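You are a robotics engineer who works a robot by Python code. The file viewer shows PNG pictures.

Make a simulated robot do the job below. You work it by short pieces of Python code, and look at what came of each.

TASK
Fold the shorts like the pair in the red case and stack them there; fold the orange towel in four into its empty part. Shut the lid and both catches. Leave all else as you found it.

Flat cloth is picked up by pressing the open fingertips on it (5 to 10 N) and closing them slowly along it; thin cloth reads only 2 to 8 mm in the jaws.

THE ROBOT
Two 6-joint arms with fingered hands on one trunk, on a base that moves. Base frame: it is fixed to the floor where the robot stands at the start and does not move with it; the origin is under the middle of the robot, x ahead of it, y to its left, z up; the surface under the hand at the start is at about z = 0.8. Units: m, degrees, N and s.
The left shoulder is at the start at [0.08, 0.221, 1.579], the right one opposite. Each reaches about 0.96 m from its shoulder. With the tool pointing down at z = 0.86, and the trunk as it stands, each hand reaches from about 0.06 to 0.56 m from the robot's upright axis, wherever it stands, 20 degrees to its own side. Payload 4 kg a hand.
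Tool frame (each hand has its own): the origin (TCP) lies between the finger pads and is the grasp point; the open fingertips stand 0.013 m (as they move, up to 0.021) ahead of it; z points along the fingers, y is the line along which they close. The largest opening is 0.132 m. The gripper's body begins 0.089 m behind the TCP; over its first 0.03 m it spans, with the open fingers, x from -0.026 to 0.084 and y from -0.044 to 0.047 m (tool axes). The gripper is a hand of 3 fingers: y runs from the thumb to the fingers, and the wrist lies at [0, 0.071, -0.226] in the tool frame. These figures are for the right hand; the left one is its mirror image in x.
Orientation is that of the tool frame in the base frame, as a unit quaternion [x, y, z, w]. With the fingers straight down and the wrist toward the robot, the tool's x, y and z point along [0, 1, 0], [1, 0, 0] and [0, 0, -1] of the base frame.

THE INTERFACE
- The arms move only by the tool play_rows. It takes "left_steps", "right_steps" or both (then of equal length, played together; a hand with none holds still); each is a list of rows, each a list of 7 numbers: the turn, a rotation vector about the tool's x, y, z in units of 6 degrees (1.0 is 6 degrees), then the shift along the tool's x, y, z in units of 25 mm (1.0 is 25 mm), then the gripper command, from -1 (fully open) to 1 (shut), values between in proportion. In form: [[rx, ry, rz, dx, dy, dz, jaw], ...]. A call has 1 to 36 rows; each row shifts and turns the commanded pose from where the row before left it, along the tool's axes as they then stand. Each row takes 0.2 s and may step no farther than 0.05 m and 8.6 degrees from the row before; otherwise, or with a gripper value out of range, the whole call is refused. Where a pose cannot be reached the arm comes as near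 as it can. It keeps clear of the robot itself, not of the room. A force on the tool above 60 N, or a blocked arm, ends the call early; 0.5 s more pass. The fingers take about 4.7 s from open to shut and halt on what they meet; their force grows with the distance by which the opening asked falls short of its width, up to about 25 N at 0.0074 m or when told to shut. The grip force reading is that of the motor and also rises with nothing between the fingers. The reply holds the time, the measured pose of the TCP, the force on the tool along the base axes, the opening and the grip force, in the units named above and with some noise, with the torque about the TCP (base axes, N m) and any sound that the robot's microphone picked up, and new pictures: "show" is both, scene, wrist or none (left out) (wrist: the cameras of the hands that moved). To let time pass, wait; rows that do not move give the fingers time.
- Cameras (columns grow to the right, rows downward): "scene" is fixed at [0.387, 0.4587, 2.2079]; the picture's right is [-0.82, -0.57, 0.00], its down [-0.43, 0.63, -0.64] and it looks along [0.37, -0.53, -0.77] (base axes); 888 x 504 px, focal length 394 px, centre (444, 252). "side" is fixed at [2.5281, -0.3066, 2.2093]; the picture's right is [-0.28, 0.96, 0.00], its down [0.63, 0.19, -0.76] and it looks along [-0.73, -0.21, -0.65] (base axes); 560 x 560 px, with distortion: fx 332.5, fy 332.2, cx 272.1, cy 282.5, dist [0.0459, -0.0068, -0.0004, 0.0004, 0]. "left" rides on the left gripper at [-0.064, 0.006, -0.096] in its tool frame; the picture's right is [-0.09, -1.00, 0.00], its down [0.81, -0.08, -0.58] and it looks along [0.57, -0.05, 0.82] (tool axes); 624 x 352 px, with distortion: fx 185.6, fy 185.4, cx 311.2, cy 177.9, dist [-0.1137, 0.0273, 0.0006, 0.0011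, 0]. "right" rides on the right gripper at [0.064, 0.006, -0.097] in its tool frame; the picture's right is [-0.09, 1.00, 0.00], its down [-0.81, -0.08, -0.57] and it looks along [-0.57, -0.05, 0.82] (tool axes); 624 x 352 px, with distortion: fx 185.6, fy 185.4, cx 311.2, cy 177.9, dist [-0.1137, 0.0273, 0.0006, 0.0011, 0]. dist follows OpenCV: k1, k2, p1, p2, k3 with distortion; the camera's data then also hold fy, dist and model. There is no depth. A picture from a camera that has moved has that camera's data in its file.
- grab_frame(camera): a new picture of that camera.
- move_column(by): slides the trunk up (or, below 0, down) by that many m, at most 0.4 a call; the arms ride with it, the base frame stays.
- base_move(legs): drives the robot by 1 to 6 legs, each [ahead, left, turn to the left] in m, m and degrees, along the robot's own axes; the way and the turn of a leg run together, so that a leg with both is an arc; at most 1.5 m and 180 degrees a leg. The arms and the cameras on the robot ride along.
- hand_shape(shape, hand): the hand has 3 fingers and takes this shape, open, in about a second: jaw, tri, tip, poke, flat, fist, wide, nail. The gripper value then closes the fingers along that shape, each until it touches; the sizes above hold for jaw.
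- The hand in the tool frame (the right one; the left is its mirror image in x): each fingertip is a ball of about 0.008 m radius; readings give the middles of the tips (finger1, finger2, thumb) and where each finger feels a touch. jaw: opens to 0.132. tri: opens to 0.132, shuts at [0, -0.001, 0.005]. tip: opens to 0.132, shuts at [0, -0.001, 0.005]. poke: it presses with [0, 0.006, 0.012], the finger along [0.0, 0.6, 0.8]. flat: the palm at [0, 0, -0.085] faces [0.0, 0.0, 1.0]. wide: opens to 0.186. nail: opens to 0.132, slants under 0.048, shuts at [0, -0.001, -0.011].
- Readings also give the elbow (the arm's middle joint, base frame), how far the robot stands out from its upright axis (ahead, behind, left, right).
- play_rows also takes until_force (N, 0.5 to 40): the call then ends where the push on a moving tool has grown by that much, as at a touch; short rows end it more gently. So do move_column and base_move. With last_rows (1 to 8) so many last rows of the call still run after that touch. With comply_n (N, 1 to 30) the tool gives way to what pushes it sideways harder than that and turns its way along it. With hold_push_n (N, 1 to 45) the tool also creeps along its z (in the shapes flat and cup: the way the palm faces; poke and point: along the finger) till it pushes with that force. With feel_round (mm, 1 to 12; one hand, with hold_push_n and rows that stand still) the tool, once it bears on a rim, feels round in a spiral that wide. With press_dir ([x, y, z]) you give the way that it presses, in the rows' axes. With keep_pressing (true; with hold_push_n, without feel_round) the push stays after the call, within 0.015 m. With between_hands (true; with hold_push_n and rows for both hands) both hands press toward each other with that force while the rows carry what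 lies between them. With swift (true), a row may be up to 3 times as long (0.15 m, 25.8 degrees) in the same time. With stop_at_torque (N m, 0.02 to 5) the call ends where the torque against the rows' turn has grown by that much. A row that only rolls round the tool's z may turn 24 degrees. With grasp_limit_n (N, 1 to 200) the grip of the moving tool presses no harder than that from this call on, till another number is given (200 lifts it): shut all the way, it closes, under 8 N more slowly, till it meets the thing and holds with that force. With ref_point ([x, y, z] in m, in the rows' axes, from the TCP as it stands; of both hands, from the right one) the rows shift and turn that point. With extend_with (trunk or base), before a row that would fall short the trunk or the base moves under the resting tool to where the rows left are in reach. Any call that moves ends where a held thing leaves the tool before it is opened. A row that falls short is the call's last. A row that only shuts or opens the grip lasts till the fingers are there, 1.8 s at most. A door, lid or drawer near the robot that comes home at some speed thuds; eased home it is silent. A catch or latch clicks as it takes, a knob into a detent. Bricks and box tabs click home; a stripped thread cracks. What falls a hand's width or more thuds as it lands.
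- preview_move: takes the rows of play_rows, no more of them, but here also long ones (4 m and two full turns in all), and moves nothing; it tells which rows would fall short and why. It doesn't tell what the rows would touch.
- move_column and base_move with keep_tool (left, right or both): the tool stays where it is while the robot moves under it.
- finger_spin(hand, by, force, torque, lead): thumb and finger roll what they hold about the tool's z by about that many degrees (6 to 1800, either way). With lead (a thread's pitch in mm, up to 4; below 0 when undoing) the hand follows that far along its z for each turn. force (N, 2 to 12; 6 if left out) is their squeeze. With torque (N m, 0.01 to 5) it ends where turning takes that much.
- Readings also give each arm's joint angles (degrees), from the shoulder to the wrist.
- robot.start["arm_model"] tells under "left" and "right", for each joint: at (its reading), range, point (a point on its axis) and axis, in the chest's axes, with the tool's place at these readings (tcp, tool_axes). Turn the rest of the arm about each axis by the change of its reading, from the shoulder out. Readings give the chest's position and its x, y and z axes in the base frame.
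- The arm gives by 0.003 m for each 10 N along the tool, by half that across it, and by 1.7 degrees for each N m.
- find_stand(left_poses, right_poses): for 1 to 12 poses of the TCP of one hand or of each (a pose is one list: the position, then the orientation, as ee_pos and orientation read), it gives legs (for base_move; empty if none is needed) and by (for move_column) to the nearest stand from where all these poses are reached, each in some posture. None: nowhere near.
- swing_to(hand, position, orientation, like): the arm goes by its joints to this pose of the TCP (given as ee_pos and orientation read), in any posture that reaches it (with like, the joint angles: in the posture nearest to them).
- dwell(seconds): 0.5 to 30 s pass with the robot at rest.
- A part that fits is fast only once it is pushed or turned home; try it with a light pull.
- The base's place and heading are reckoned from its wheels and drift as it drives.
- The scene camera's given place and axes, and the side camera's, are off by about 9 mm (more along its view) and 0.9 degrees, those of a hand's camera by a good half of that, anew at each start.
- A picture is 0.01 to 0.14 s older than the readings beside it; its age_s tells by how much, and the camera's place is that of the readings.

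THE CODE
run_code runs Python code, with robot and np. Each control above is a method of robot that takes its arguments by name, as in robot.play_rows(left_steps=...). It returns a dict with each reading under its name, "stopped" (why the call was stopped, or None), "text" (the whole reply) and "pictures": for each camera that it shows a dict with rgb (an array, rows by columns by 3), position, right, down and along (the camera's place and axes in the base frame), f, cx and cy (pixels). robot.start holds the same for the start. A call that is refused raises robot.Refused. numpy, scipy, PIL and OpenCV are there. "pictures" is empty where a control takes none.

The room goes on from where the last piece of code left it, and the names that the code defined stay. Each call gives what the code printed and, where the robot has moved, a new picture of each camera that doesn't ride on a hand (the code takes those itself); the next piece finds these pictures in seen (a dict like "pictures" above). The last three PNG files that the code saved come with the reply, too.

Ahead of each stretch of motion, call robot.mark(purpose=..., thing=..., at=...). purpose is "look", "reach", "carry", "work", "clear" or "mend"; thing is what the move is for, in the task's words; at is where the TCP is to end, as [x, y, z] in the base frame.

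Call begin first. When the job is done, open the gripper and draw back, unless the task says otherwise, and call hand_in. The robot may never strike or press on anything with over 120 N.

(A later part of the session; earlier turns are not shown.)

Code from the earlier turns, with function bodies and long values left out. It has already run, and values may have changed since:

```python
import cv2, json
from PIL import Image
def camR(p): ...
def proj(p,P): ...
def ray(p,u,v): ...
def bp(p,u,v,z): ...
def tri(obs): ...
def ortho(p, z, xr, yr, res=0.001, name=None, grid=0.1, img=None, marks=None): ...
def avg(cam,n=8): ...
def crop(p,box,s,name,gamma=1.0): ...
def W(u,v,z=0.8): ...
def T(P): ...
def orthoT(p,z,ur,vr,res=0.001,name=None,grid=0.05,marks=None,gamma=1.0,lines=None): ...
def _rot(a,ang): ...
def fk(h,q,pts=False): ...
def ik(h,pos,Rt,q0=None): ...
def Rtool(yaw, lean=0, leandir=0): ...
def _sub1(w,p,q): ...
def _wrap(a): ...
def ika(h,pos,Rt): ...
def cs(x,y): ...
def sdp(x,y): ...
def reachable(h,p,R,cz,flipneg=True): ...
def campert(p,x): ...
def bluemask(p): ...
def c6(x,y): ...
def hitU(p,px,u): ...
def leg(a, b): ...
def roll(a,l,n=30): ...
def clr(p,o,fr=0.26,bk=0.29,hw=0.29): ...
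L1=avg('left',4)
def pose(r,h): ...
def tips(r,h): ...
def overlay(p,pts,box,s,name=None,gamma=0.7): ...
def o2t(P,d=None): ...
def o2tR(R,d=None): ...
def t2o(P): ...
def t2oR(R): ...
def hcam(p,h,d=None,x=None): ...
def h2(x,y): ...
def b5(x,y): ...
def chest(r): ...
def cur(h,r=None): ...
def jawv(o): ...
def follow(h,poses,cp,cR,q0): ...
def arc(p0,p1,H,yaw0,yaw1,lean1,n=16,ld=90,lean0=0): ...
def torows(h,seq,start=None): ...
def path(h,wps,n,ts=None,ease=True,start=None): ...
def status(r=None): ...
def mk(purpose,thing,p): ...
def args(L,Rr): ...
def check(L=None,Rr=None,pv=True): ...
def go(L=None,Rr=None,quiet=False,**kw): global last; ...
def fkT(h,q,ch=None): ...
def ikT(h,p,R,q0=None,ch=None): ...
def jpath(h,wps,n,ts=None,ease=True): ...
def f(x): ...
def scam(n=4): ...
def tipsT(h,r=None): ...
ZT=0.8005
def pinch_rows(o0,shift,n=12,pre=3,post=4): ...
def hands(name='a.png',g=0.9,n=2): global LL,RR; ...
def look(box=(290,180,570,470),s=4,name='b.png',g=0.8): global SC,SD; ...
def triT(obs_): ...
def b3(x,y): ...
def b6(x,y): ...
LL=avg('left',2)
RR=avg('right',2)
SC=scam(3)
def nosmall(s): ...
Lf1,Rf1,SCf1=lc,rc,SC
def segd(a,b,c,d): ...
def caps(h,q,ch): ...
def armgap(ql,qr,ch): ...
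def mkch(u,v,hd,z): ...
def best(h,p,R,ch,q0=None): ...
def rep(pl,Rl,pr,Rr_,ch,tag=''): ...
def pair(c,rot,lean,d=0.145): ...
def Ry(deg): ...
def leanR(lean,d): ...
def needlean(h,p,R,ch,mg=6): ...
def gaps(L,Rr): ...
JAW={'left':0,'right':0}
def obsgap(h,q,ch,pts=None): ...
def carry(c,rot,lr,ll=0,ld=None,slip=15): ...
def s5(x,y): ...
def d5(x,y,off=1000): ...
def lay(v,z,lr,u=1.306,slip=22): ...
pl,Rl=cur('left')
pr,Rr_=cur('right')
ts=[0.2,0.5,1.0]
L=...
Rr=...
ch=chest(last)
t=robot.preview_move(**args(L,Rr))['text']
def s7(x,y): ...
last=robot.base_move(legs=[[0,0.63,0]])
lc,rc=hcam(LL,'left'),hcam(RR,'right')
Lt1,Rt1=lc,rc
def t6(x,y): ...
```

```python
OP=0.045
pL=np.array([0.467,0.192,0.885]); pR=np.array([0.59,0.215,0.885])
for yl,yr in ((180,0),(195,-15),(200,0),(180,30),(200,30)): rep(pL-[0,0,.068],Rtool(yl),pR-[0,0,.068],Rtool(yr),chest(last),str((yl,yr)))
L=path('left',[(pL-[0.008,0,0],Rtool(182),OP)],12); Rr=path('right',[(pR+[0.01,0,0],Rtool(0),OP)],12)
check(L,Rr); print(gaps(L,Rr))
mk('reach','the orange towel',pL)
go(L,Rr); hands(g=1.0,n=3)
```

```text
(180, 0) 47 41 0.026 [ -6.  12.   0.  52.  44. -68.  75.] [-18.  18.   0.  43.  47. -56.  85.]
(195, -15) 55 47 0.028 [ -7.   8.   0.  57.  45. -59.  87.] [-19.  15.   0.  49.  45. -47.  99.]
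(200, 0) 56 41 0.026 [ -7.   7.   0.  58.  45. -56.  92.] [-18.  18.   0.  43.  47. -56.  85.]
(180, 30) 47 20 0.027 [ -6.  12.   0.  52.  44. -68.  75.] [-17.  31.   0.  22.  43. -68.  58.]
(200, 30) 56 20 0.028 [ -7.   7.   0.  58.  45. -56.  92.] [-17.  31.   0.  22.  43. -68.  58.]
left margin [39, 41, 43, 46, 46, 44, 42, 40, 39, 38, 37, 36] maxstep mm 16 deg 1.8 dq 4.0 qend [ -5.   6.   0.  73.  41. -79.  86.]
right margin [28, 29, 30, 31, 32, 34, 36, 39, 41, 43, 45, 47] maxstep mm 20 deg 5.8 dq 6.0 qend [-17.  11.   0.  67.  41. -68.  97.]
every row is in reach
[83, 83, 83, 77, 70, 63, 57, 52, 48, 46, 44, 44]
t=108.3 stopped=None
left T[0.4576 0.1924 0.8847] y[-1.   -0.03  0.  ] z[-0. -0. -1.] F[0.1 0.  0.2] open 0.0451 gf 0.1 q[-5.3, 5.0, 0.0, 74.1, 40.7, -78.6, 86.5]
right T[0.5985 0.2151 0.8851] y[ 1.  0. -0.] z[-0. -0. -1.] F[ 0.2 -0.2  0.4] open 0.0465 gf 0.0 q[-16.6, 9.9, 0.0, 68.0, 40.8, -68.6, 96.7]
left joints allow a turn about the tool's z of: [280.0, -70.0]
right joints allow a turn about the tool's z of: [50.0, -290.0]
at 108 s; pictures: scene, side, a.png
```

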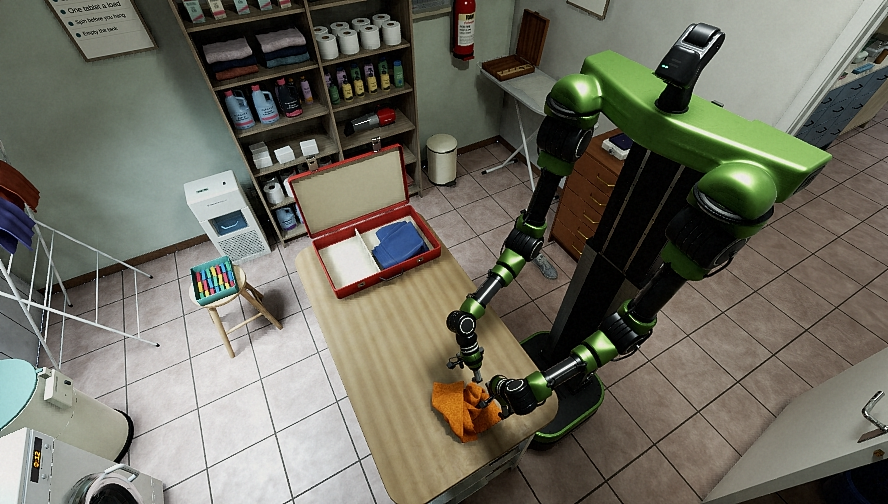

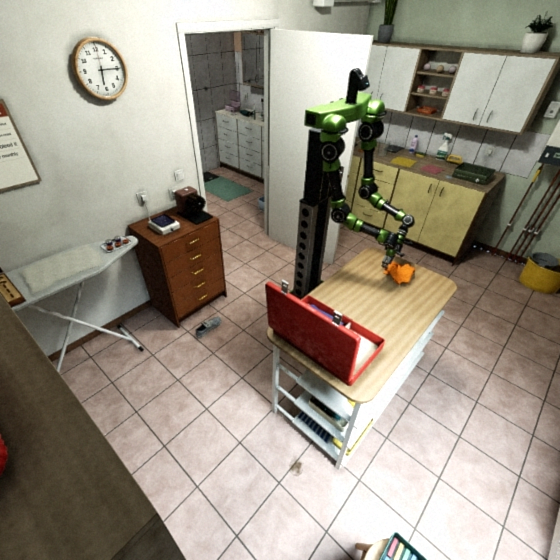

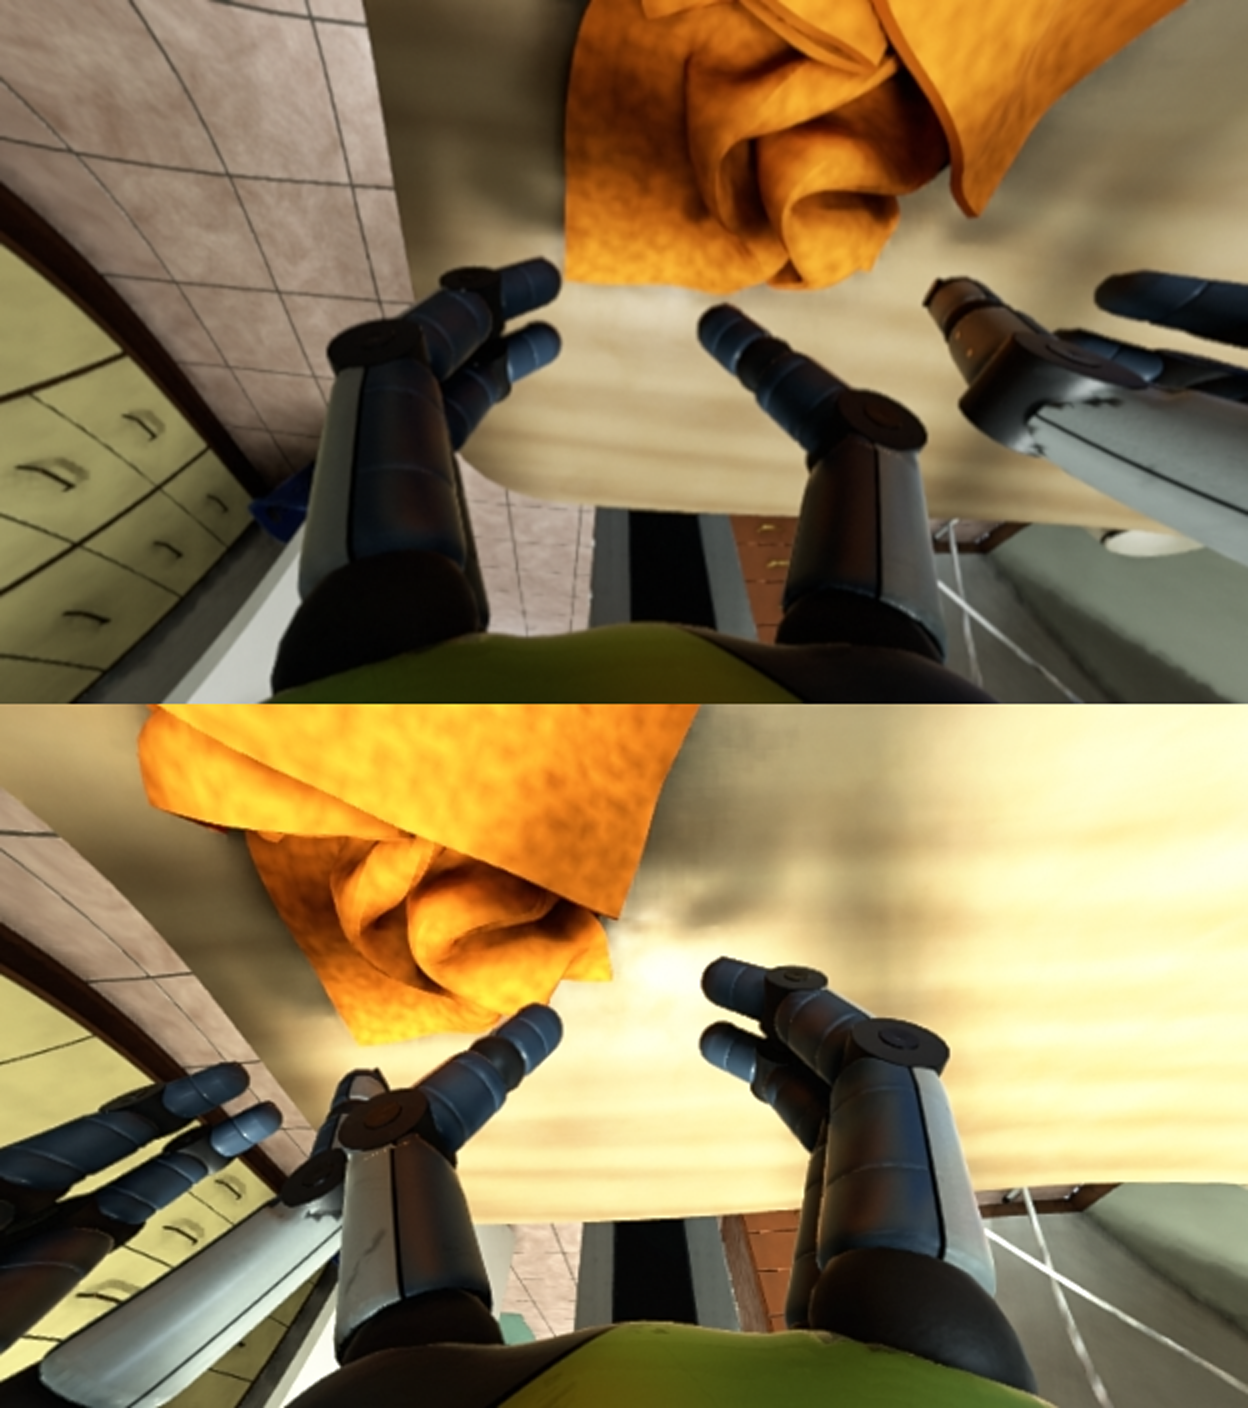

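```python
lc,rc=hcam(LL,'left'),hcam(RR,'right'); Lt2,Rt2=lc,rc
print('K',triT([(lc,*h2(564,282)),(rc,*h2(359,1045))]),'M',triT([(lc,*h2(872,270)),(rc,*h2(612,980))]),'N',triT([(lc,*h2(976,215)),(rc,*h2(619,918))]))
a=orthoT(rc,0.806,(0.40,0.66),(0.14,0.32),0.0003,grid=0.02,gamma=1.3); b=orthoT(Lt1,0.806,(0.40,0.66),(0.14,0.32),0.0003,grid=0.02,gamma=1.1); c=orthoT(lc,0.806,(0.40,0.66),(0.14,0.32),0.0003,grid=0.02)
Image.fromarray(np.hstack([a,b,c])).save('a.png')
# dense stereo from the two hand cameras
zs=np.arange(0.80,0.865,0.001); ur,vr=(0.42,0.63),(0.16,0.29); cost=[]
def nrm(a):
    g=a[...,1].astype(np.float32)+a[...,0]*0.5; g=np.log(g+8); m=cv2.GaussianBlur(g,(0,0),6); d=g-m; return d/np.sqrt(cv2.GaussianBlur(d*d,(0,0),6)+1e-4)
for z in zs:
    A,B,C=[nrm(orthoT(p,z,ur,vr,0.001,grid=0)) for p in (lc,rc,Lt1)]
    cost.append(cv2.GaussianBlur(A*B+A*C+B*C,(0,0),4))
Hm=zs[np.argmax(cost,0)]
im=cv2.applyColorMap(((Hm-0.8)/0.065*255).astype(np.uint8),cv2.COLORMAP_JET)[...,::-1]
Image.fromarray(cv2.resize(np.ascontiguousarray(im),None,fx=4,fy=4,interpolation=cv2.INTER_NEAREST)).save('b.png')
for u in np.arange(0.60,0.52,-0.01): print('%.2f'%u,[int((Hm[int((ur[1]-u)*1000),int((vr[1]-v)*1000)]-0.8)*1000) for v in np.arange(0.26,0.17,-0.01)])
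```

```text
K (array([0.4271, 0.1709, 0.7987]), array([0.0016, 0.0016])) M (array([0.5886, 0.1997, 0.8012]), array([0., 0.])) N (array([0.5964, 0.2394, 0.8346]), array([0.0001, 0.0001]))
0.60 [7, 1, 57, 17, 45, 10, 0, 0, 37]
0.59 [0, 5, 6, 25, 47, 32, 12, 51, 38]
0.58 [2, 40, 0, 32, 50, 0, 20, 0, 0]
0.57 [44, 43, 53, 39, 17, 45, 27, 54, 30]
0.56 [44, 30, 10, 36, 0, 12, 51, 28, 33]
0.55 [45, 34, 32, 30, 41, 0, 12, 4, 48]
0.54 [11, 32, 34, 26, 32, 62, 27, 37, 25]
0.53 [13, 33, 37, 25, 30, 33, 12, 45, 2]
at 108 s; pictures: a.png, b.png
```

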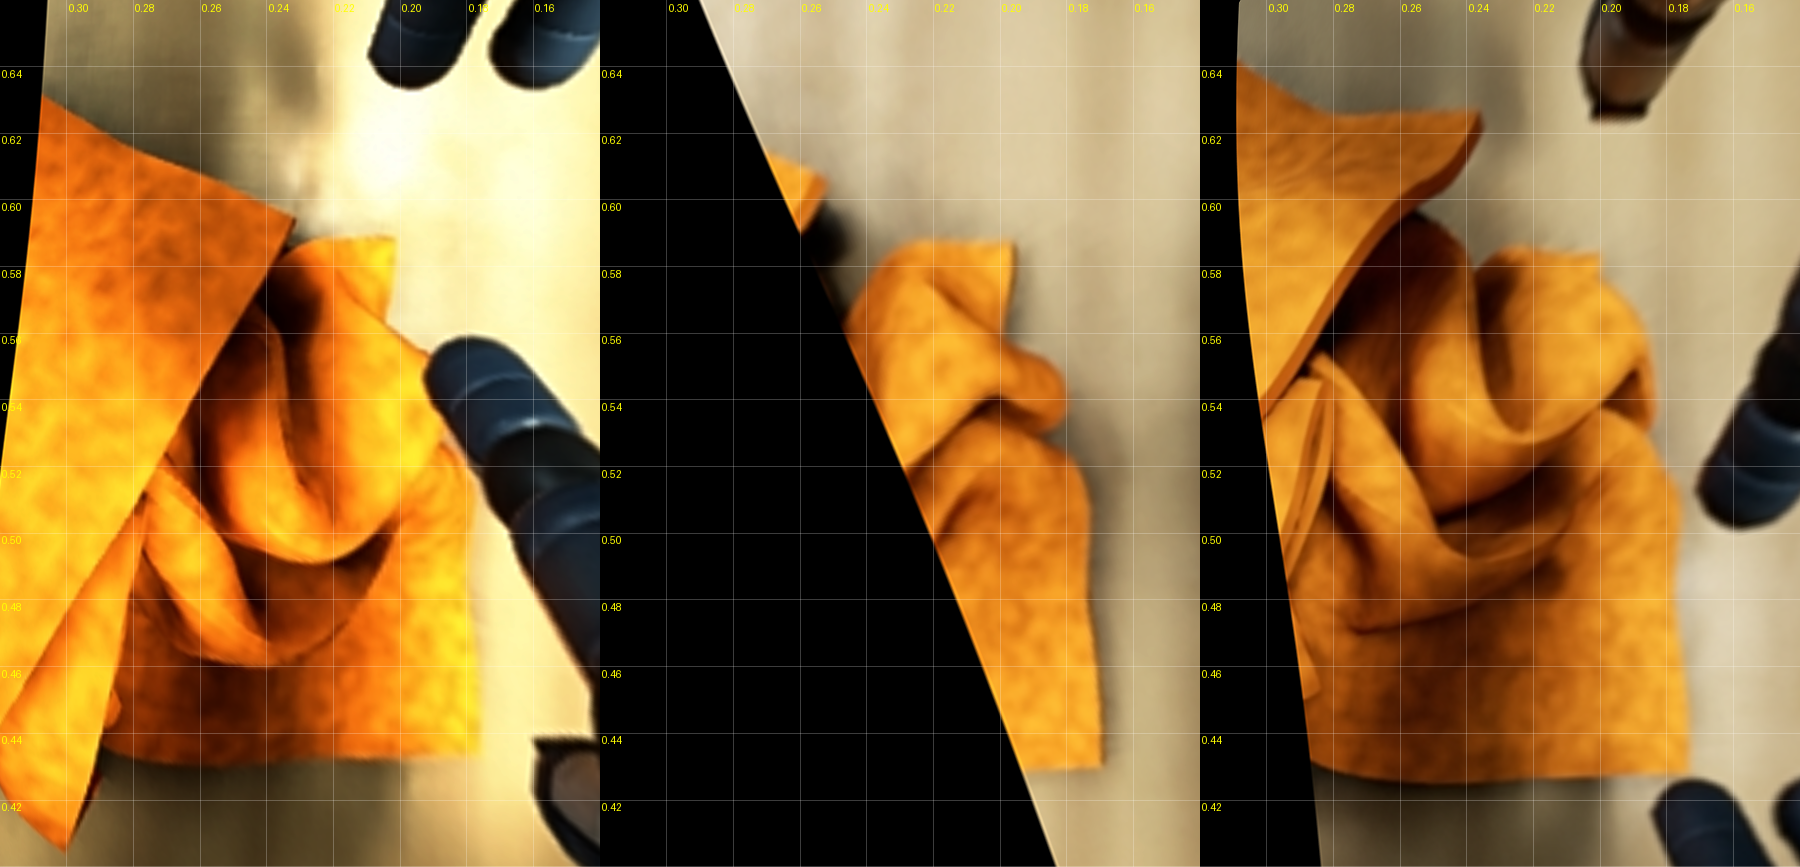

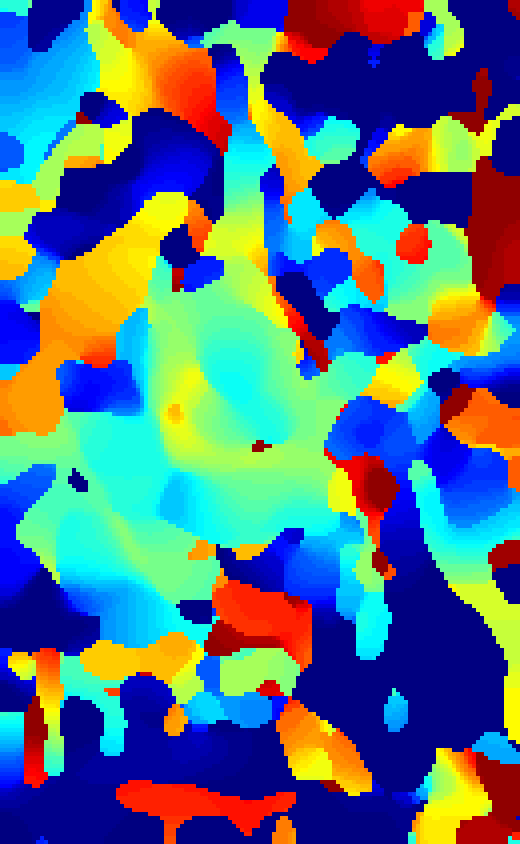

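```python
pL=np.array([0.466,0.189,ZT+0.021])
mk('reach','the orange towel',pL)
go(path('left',[(pL,Rtool(181),None)],5),None,quiet=True)
mk('work','the orange towel',pL-[0,0,0.006])
rows=pinch_rows(OP,0.0,n=11)
last=robot.play_rows(left_steps=rows,hold_push_n=7); JAW['left']=0
status(); print(last['left_fingertips']); hands(g=1.0)
```

```text
t=116.9 stopped=None
left T[0.466  0.1899 0.8136] y[-1.   -0.02 -0.  ] z[ 0.  0. -1.] F[-0.8 -0.9  7.5] open 0.0123 gf 24.8 q[-6.4, 10.5, 0.0, 53.9, 44.0, -67.5, 76.1]
right T[0.5985 0.215  0.8853] y[ 1.  0. -0.] z[-0. -0. -1.] F[ 0.4 -0.5  0.5] open 0.0465 gf 0.1 q[-16.6, 10.0, 0.0, 67.9, 40.8, -68.6, 96.7]
left_mean force: [-0.37, -0.13, 5.38]
right_mean force: [0.16, -0.35, 0.4]
left joints allow a turn about the tool's z of: [70.0, -70.0]
[[-0.0113, 0.0086, 0.0018], [0.0126, 0.0073, 0.0022], [-0.0003, -0.0084, -0.0002]]
at 117 s; pictures: scene, side, a.png
```

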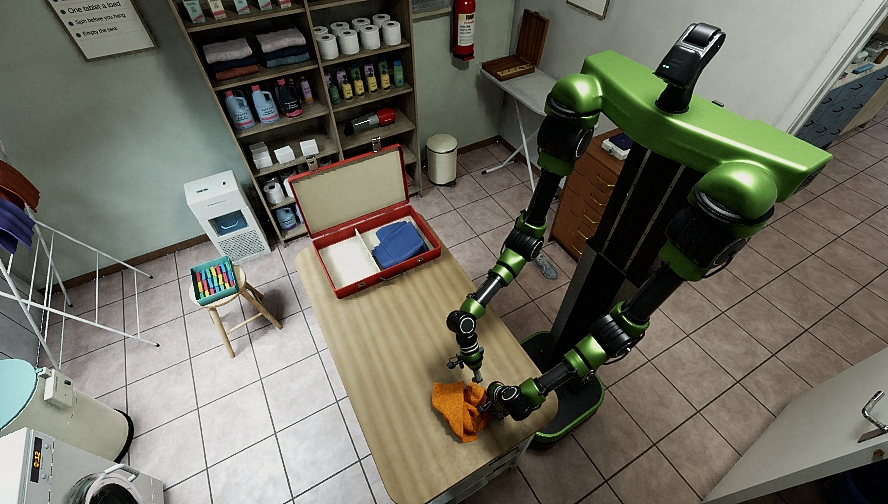

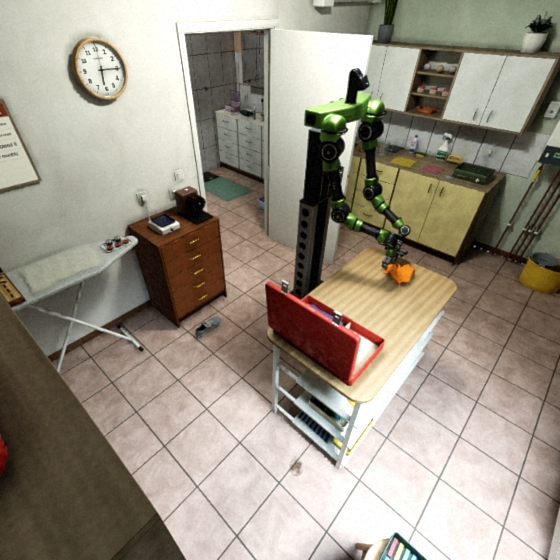

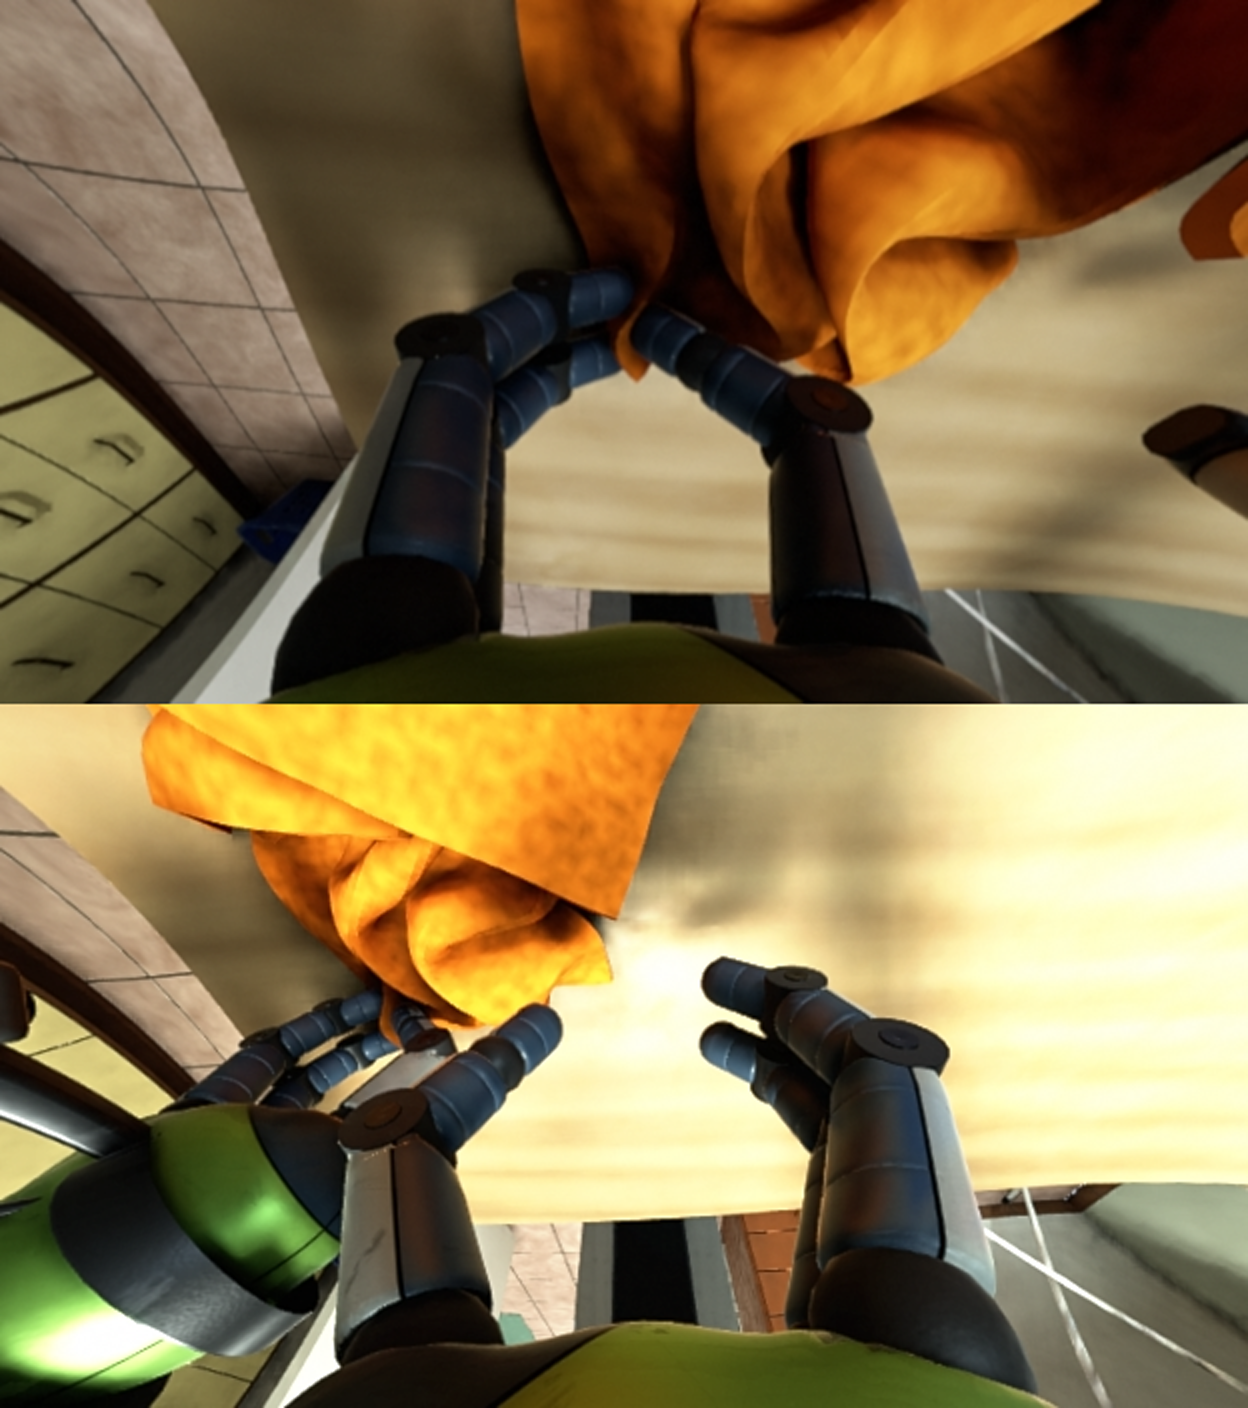

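```python
L=path('left',[((0.44,0.172,0.845),Rtool(182),0),((0.375,0.145,0.865),Rtool(186),0)],10)
mk('work','the orange towel',L[-1][0]); check(L,None,pv=False)
go(L,None); look((400,330,560,470),6); hands(g=1.0)
```

```text
left margin [46, 44, 42, 40, 39, 37, 35, 34, 33, 33] maxstep mm 15 deg 0.8 dq 4.0 qend [  8.  -1.   0.  77.  40. -82.  78.]
t=119.4 stopped=None
left T[0.3747 0.1441 0.8624] y[-0.99 -0.1  -0.  ] z[ 0.  0. -1.] F[-0.2  0.1  0.5] open 0.0115 gf 24.7 q[8.0, -1.5, 0.0, 77.6, 40.5, -82.2, 77.5]
right T[0.5982 0.2153 0.8851] y[ 1.  0. -0.] z[-0. -0. -1.] F[ 0.5 -0.4  0.1] open 0.0465 gf 0.1 q[-16.6, 9.9, 0.0, 67.9, 40.8, -68.6, 96.7]
left joints allow a turn about the tool's z of: [270.0, -80.0]
at 120 s; pictures: scene, side, b.png, a.png
```

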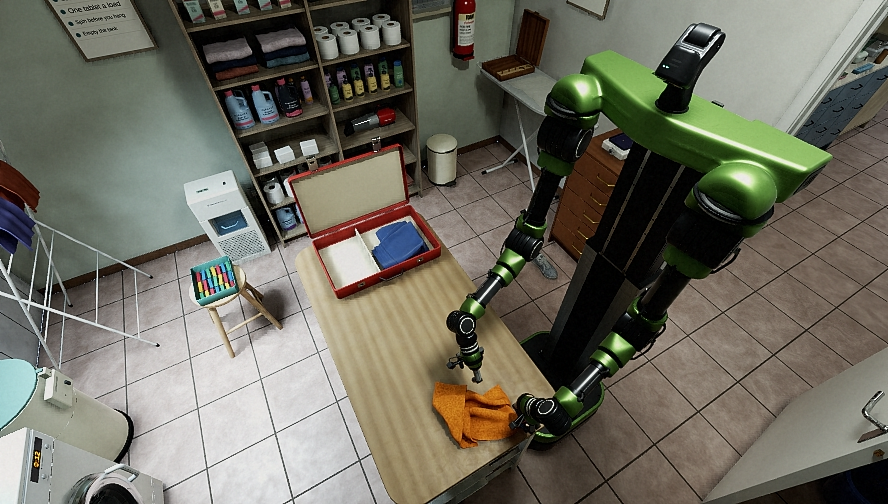

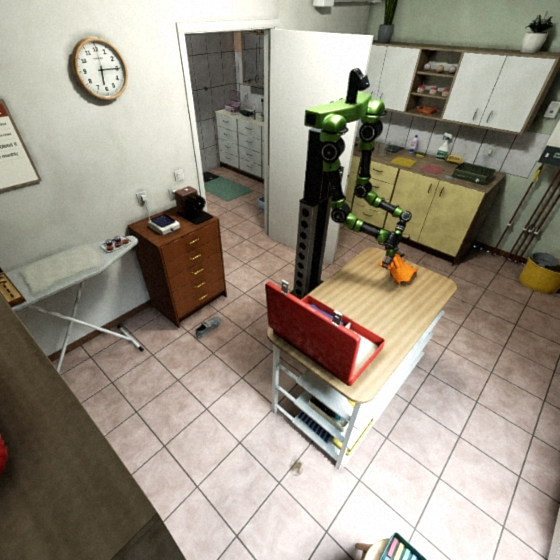

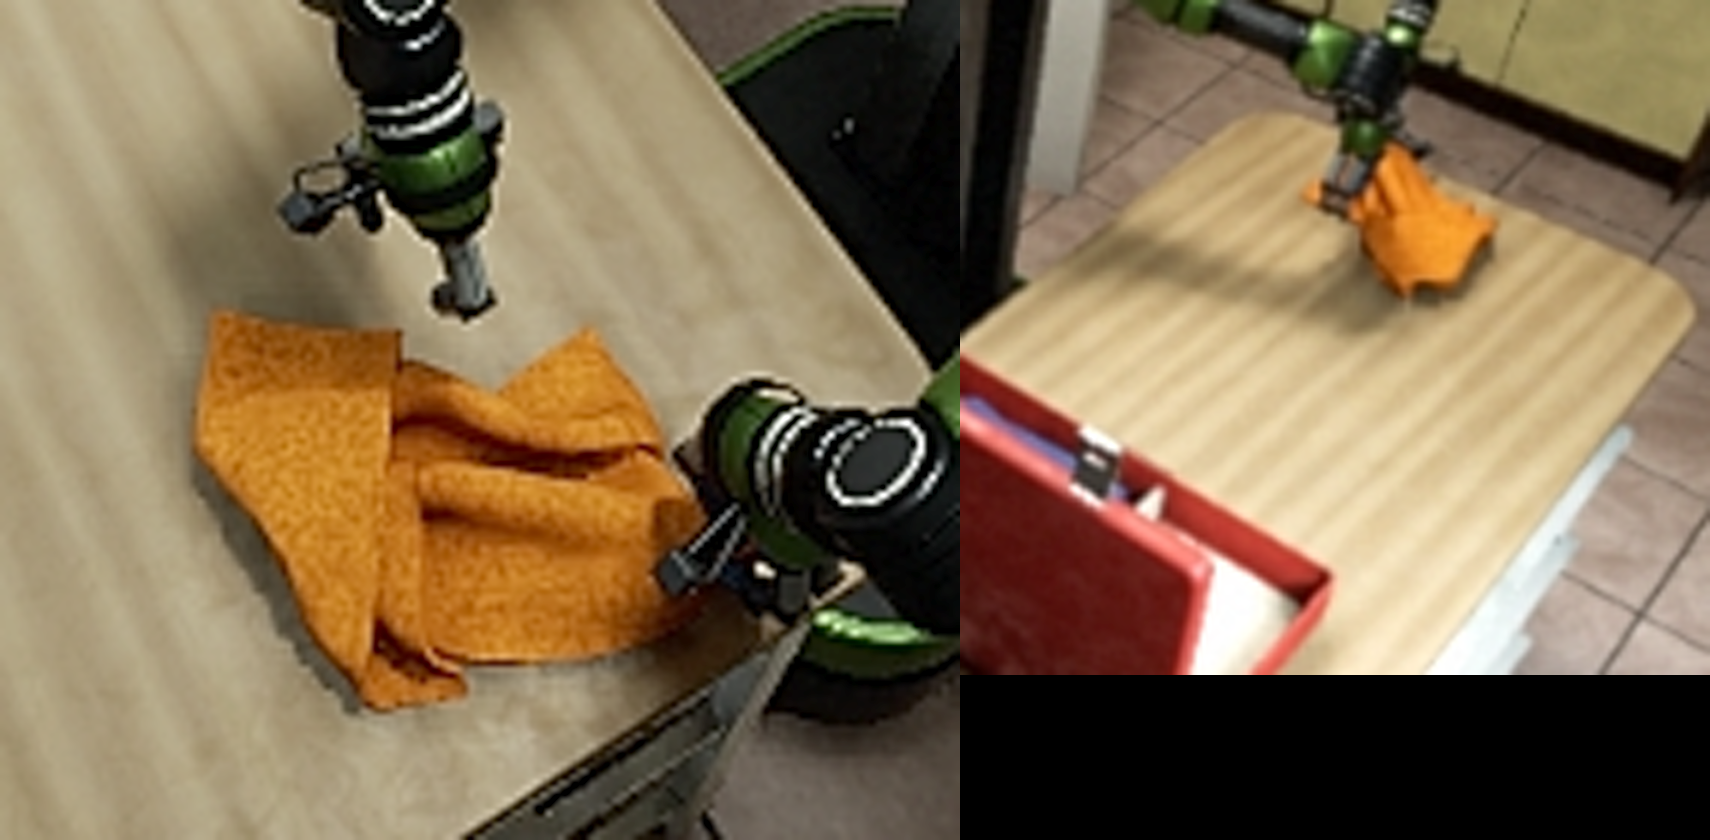

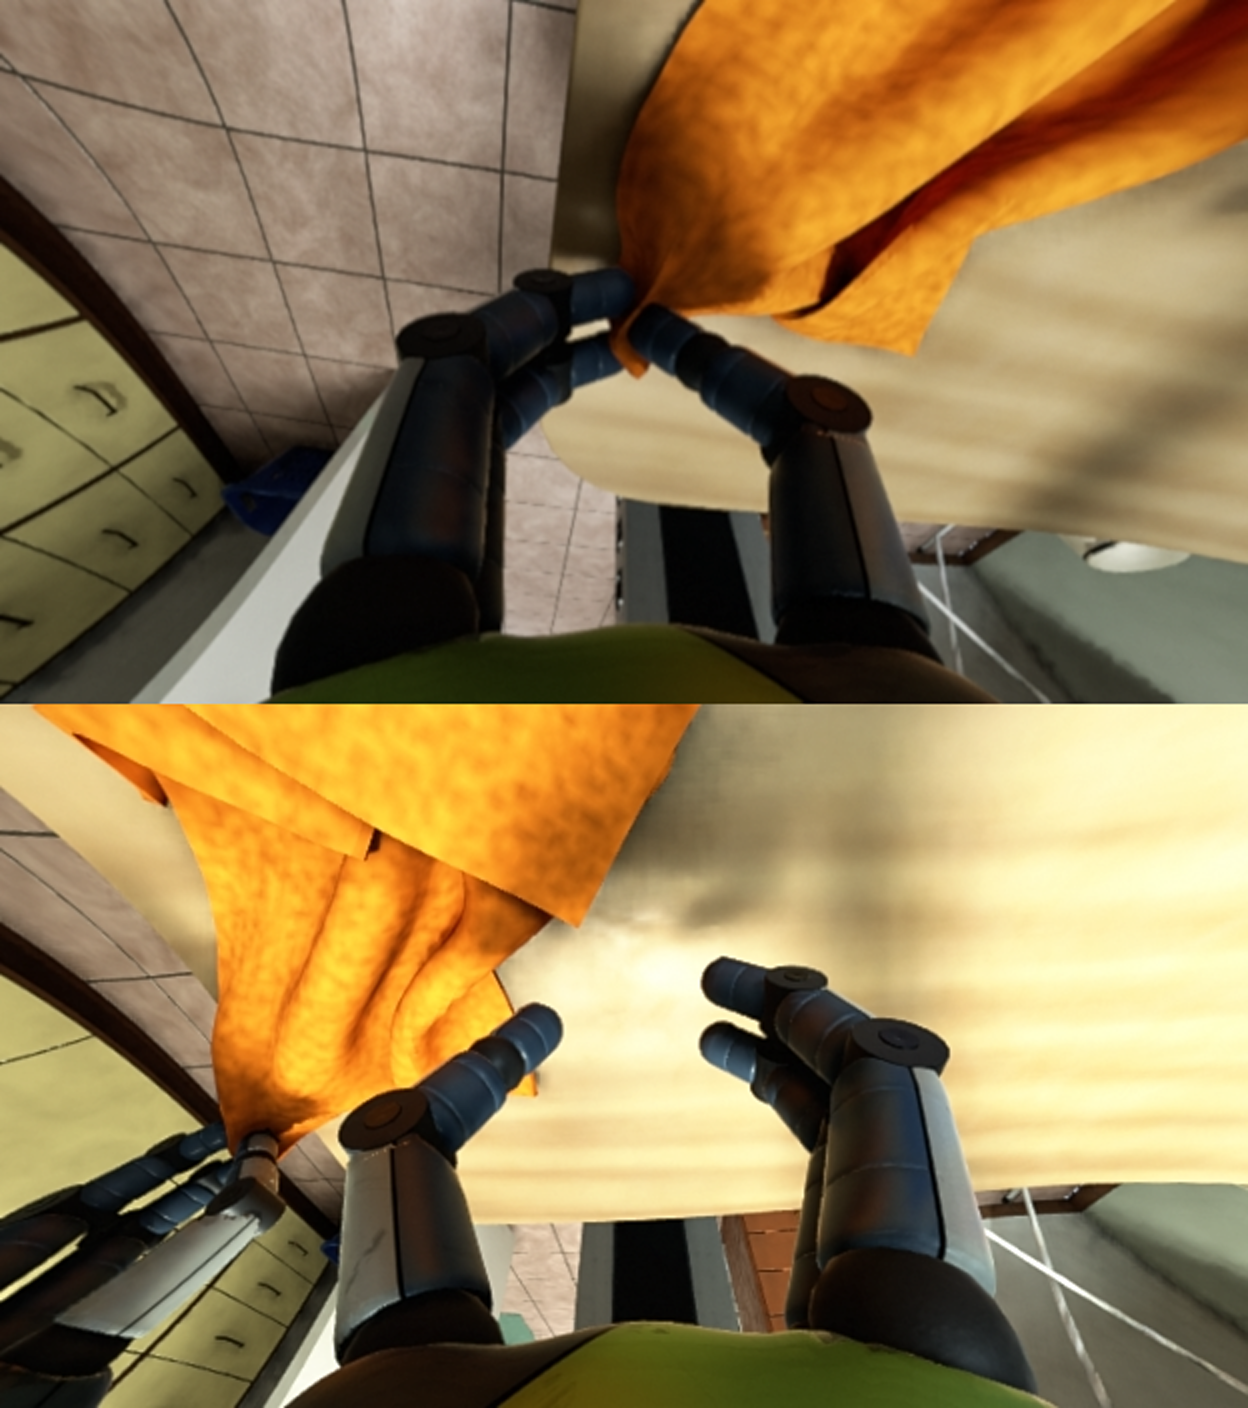

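```python
lc,rc=hcam(LL,'left'),hcam(RR,'right')
print('M',triT([(lc,*h2(913,355)),(rc,*h2(536,1095))]),T(bp(SC,*t6(590,327),0.803)),'side edge end',triT([(lc,*h2(972,238)),(rc,*h2(495,972))]),'near edge',T(bp(lc,*h2(780,322),0.805)))
a=orthoT(rc,0.804,(0.36,0.62),(0.08,0.26),0.0003,grid=0.02,gamma=1.3); b=orthoT(SC,0.804,(0.36,0.62),(0.08,0.26),0.0003,grid=0.02,gamma=0.8); c=orthoT(lc,0.804,(0.36,0.62),(0.08,0.26),0.0003,grid=0.02)
Image.fromarray(np.hstack([a,b,c])).save('a.png')
```

```text
M (array([0.5336, 0.13  , 0.8066]), array([0.0006, 0.0006])) [0.53416258 0.12945007 0.803     ] side edge end (array([0.5278, 0.1996, 0.7969]), array([0.0089, 0.0089])) near edge [0.45320211 0.132187   0.805     ]
at 120 s; pictures: a.png
```

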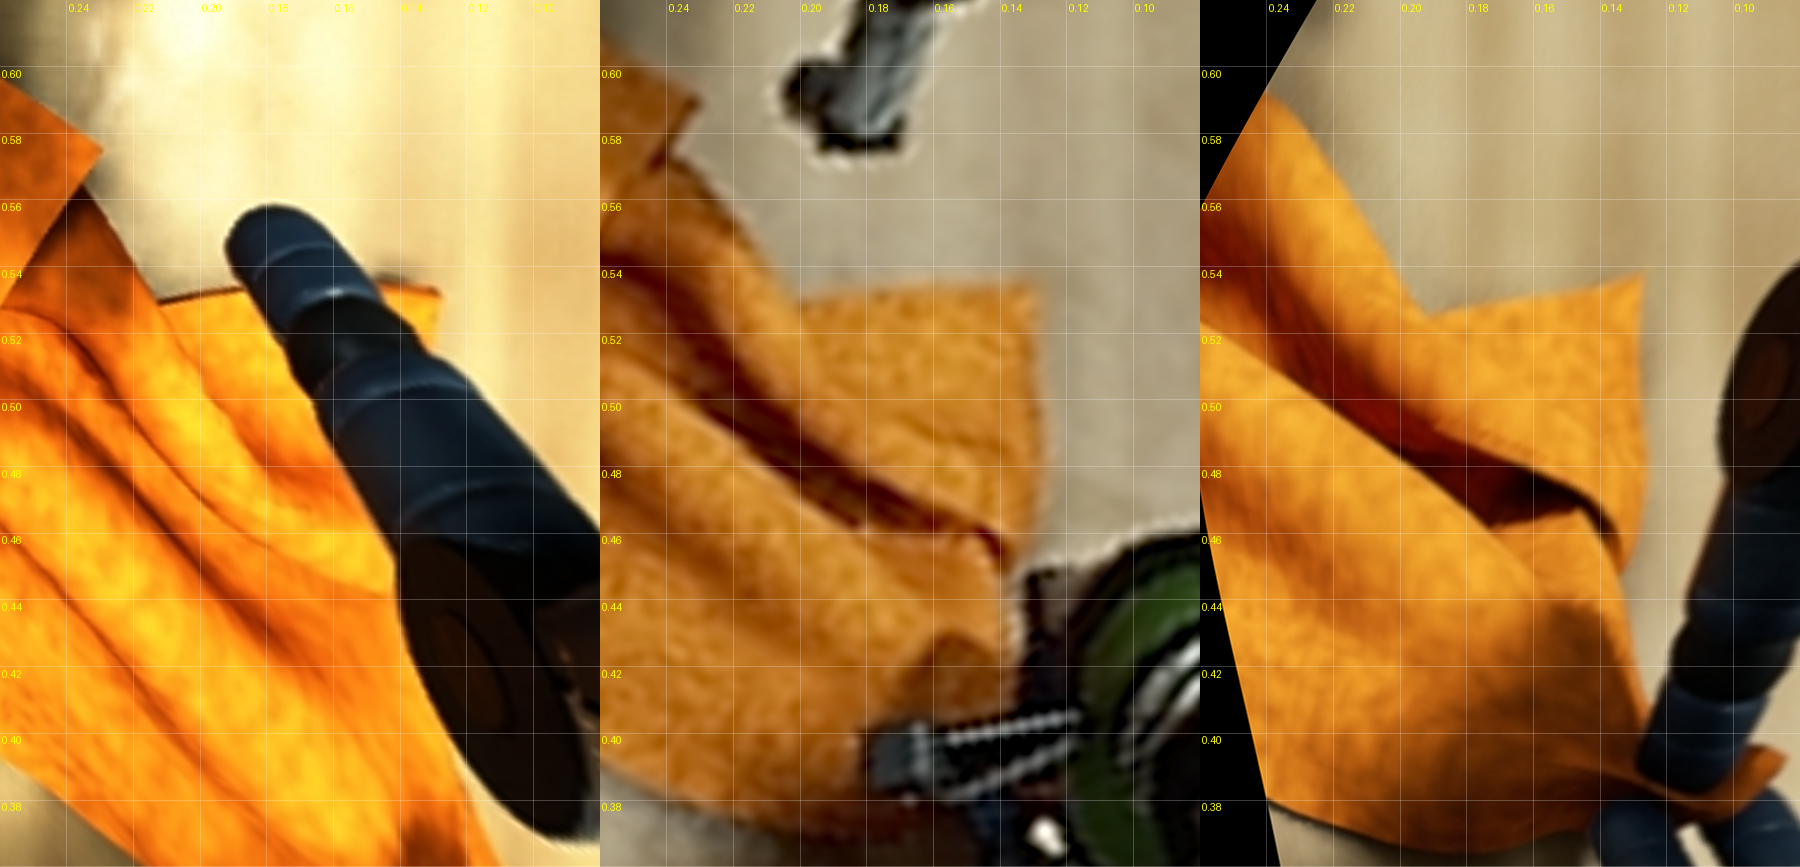

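```python
OPR=0.042
pR=np.array([0.499,0.146,ZT+0.022])
Rr=path('right',[((0.525,0.155,0.865),Rtool(1),OPR),(pR,Rtool(2),OPR)],9)
hold=[(cur('left')[0],cur('left')[1],0)]*9
check(None,Rr); print(gaps(hold,Rr))
mk('reach','the orange towel',pR)
go(None,Rr,quiet=True)
mk('work','the orange towel',pR-[0,0,0.007])
last=robot.play_rows(right_steps=pinch_rows(OPR,0.0,n=10),hold_push_n=7); JAW['right']=0
status(); print(last['right_fingertips']); hands(g=1.0)
```

```text
right margin [47, 49, 50, 53, 55, 57, 59, 54, 50] maxstep mm 20 deg 0.4 dq 5.0 qend [-33.  13.   0.  52.  45. -50.  98.]
every row is in reach
[125, 109, 91, 74, 59, 46, 36, 29, 24]
t=127.7 stopped=None
left T[0.3747 0.1438 0.8625] y[-0.99 -0.1  -0.  ] z[ 0.  0. -1.] F[0.1 0.2 0.7] open 0.0115 gf 25.3 q[7.9, -1.4, 0.0, 77.5, 40.4, -82.2, 77.6]
right T[0.498  0.1471 0.8136] y[ 1.    0.03 -0.  ] z[-0.    0.01 -1.  ] F[0.9 0.3 7.1] open 0.0115 gf 25.0 q[-32.9, 13.9, 0.0, 49.1, 45.9, -48.1, 96.2]
left_mean force: [0.0, -0.21, 0.57]
right_mean force: [0.57, -0.69, 5.53]
right joints allow a turn about the tool's z of: [40.0, -40.0]
[[0.0125, 0.0079, 0.0027], [-0.012, 0.0069, 0.0015], [0.0003, -0.0092, 0.0005]]
at 128 s; pictures: scene, side, a.png
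```

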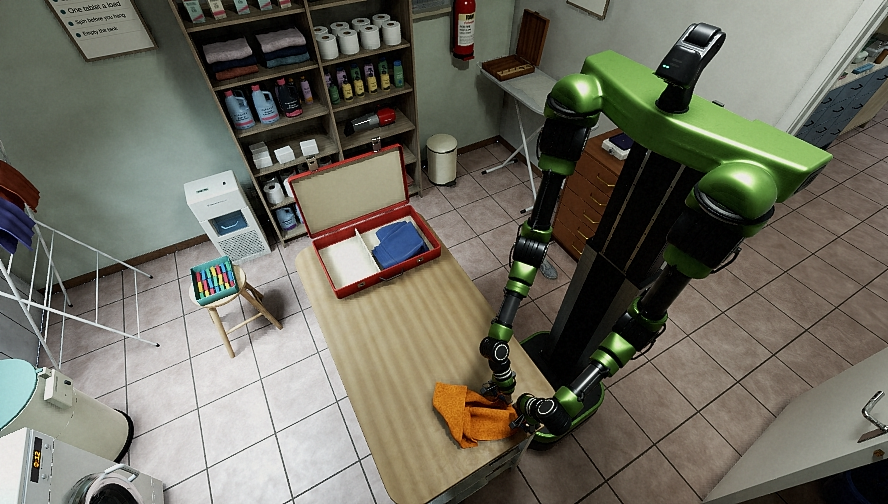

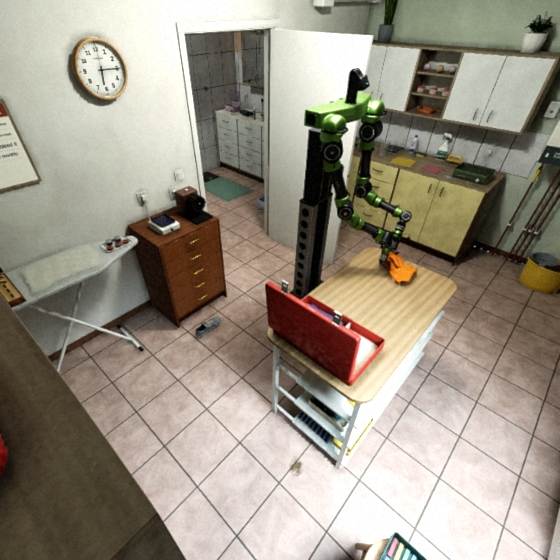

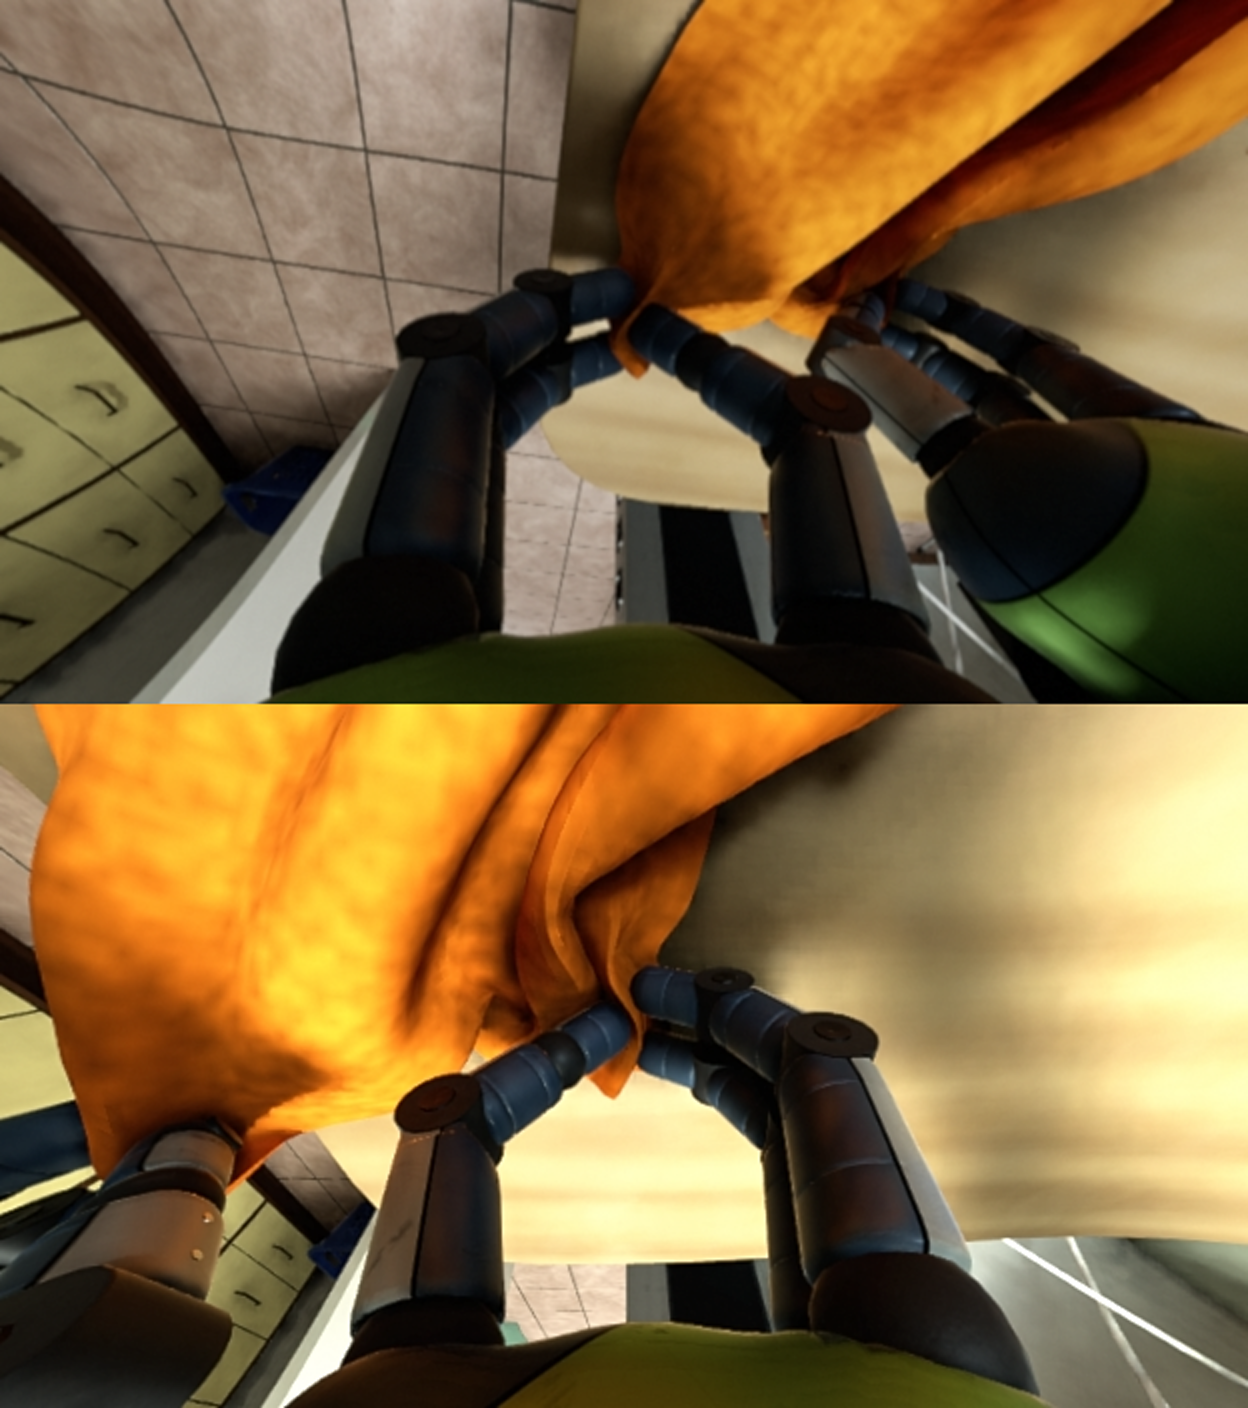

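```python
ch=chest(last)
for z in (1.0,1.1,1.2,1.25):
  for v in (-0.05,0.05,0.2,0.35):
    o=[]
    for dy in (0,20,40):
        a=needlean('left',np.array([0.52,v,z]),Rtool(180+dy),ch); b=needlean('right',np.array([0.72,v,z]),Rtool(0-dy),ch)
        o.append((a[0],b[0]))
    print(z,v,o)
```

```text
1.0 -0.05 [(0, 0), (0, 0), (5, 0)]
1.0 0.05 [(0, 0), (0, 0), (0, 0)]
1.0 0.2 [(0, 0), (0, 0), (0, 0)]
1.0 0.35 [(0, 0), (0, 0), (0, 0)]
1.1 -0.05 [(0, 30), (25, 30), (25, 99)]
1.1 0.05 [(0, 0), (0, 0), (0, 0)]
1.1 0.2 [(0, 0), (0, 0), (0, 0)]
1.1 0.35 [(0, 0), (0, 0), (0, 0)]
1.2 -0.05 [(99, 99), (99, 99), (99, 99)]
1.2 0.05 [(60, 65), (55, 60), (55, 60)]
1.2 0.2 [(10, 15), (0, 5), (0, 0)]
1.2 0.35 [(0, 10), (0, 0), (0, 0)]
1.25 -0.05 [(99, 99), (99, 99), (99, 99)]
1.25 0.05 [(99, 99), (99, 99), (99, 99)]
1.25 0.2 [(20, 25), (5, 10), (0, 5)]
1.25 0.35 [(5, 15), (0, 0), (0, 0)]
at 128 s; pictures: none, as the robot has not moved
```

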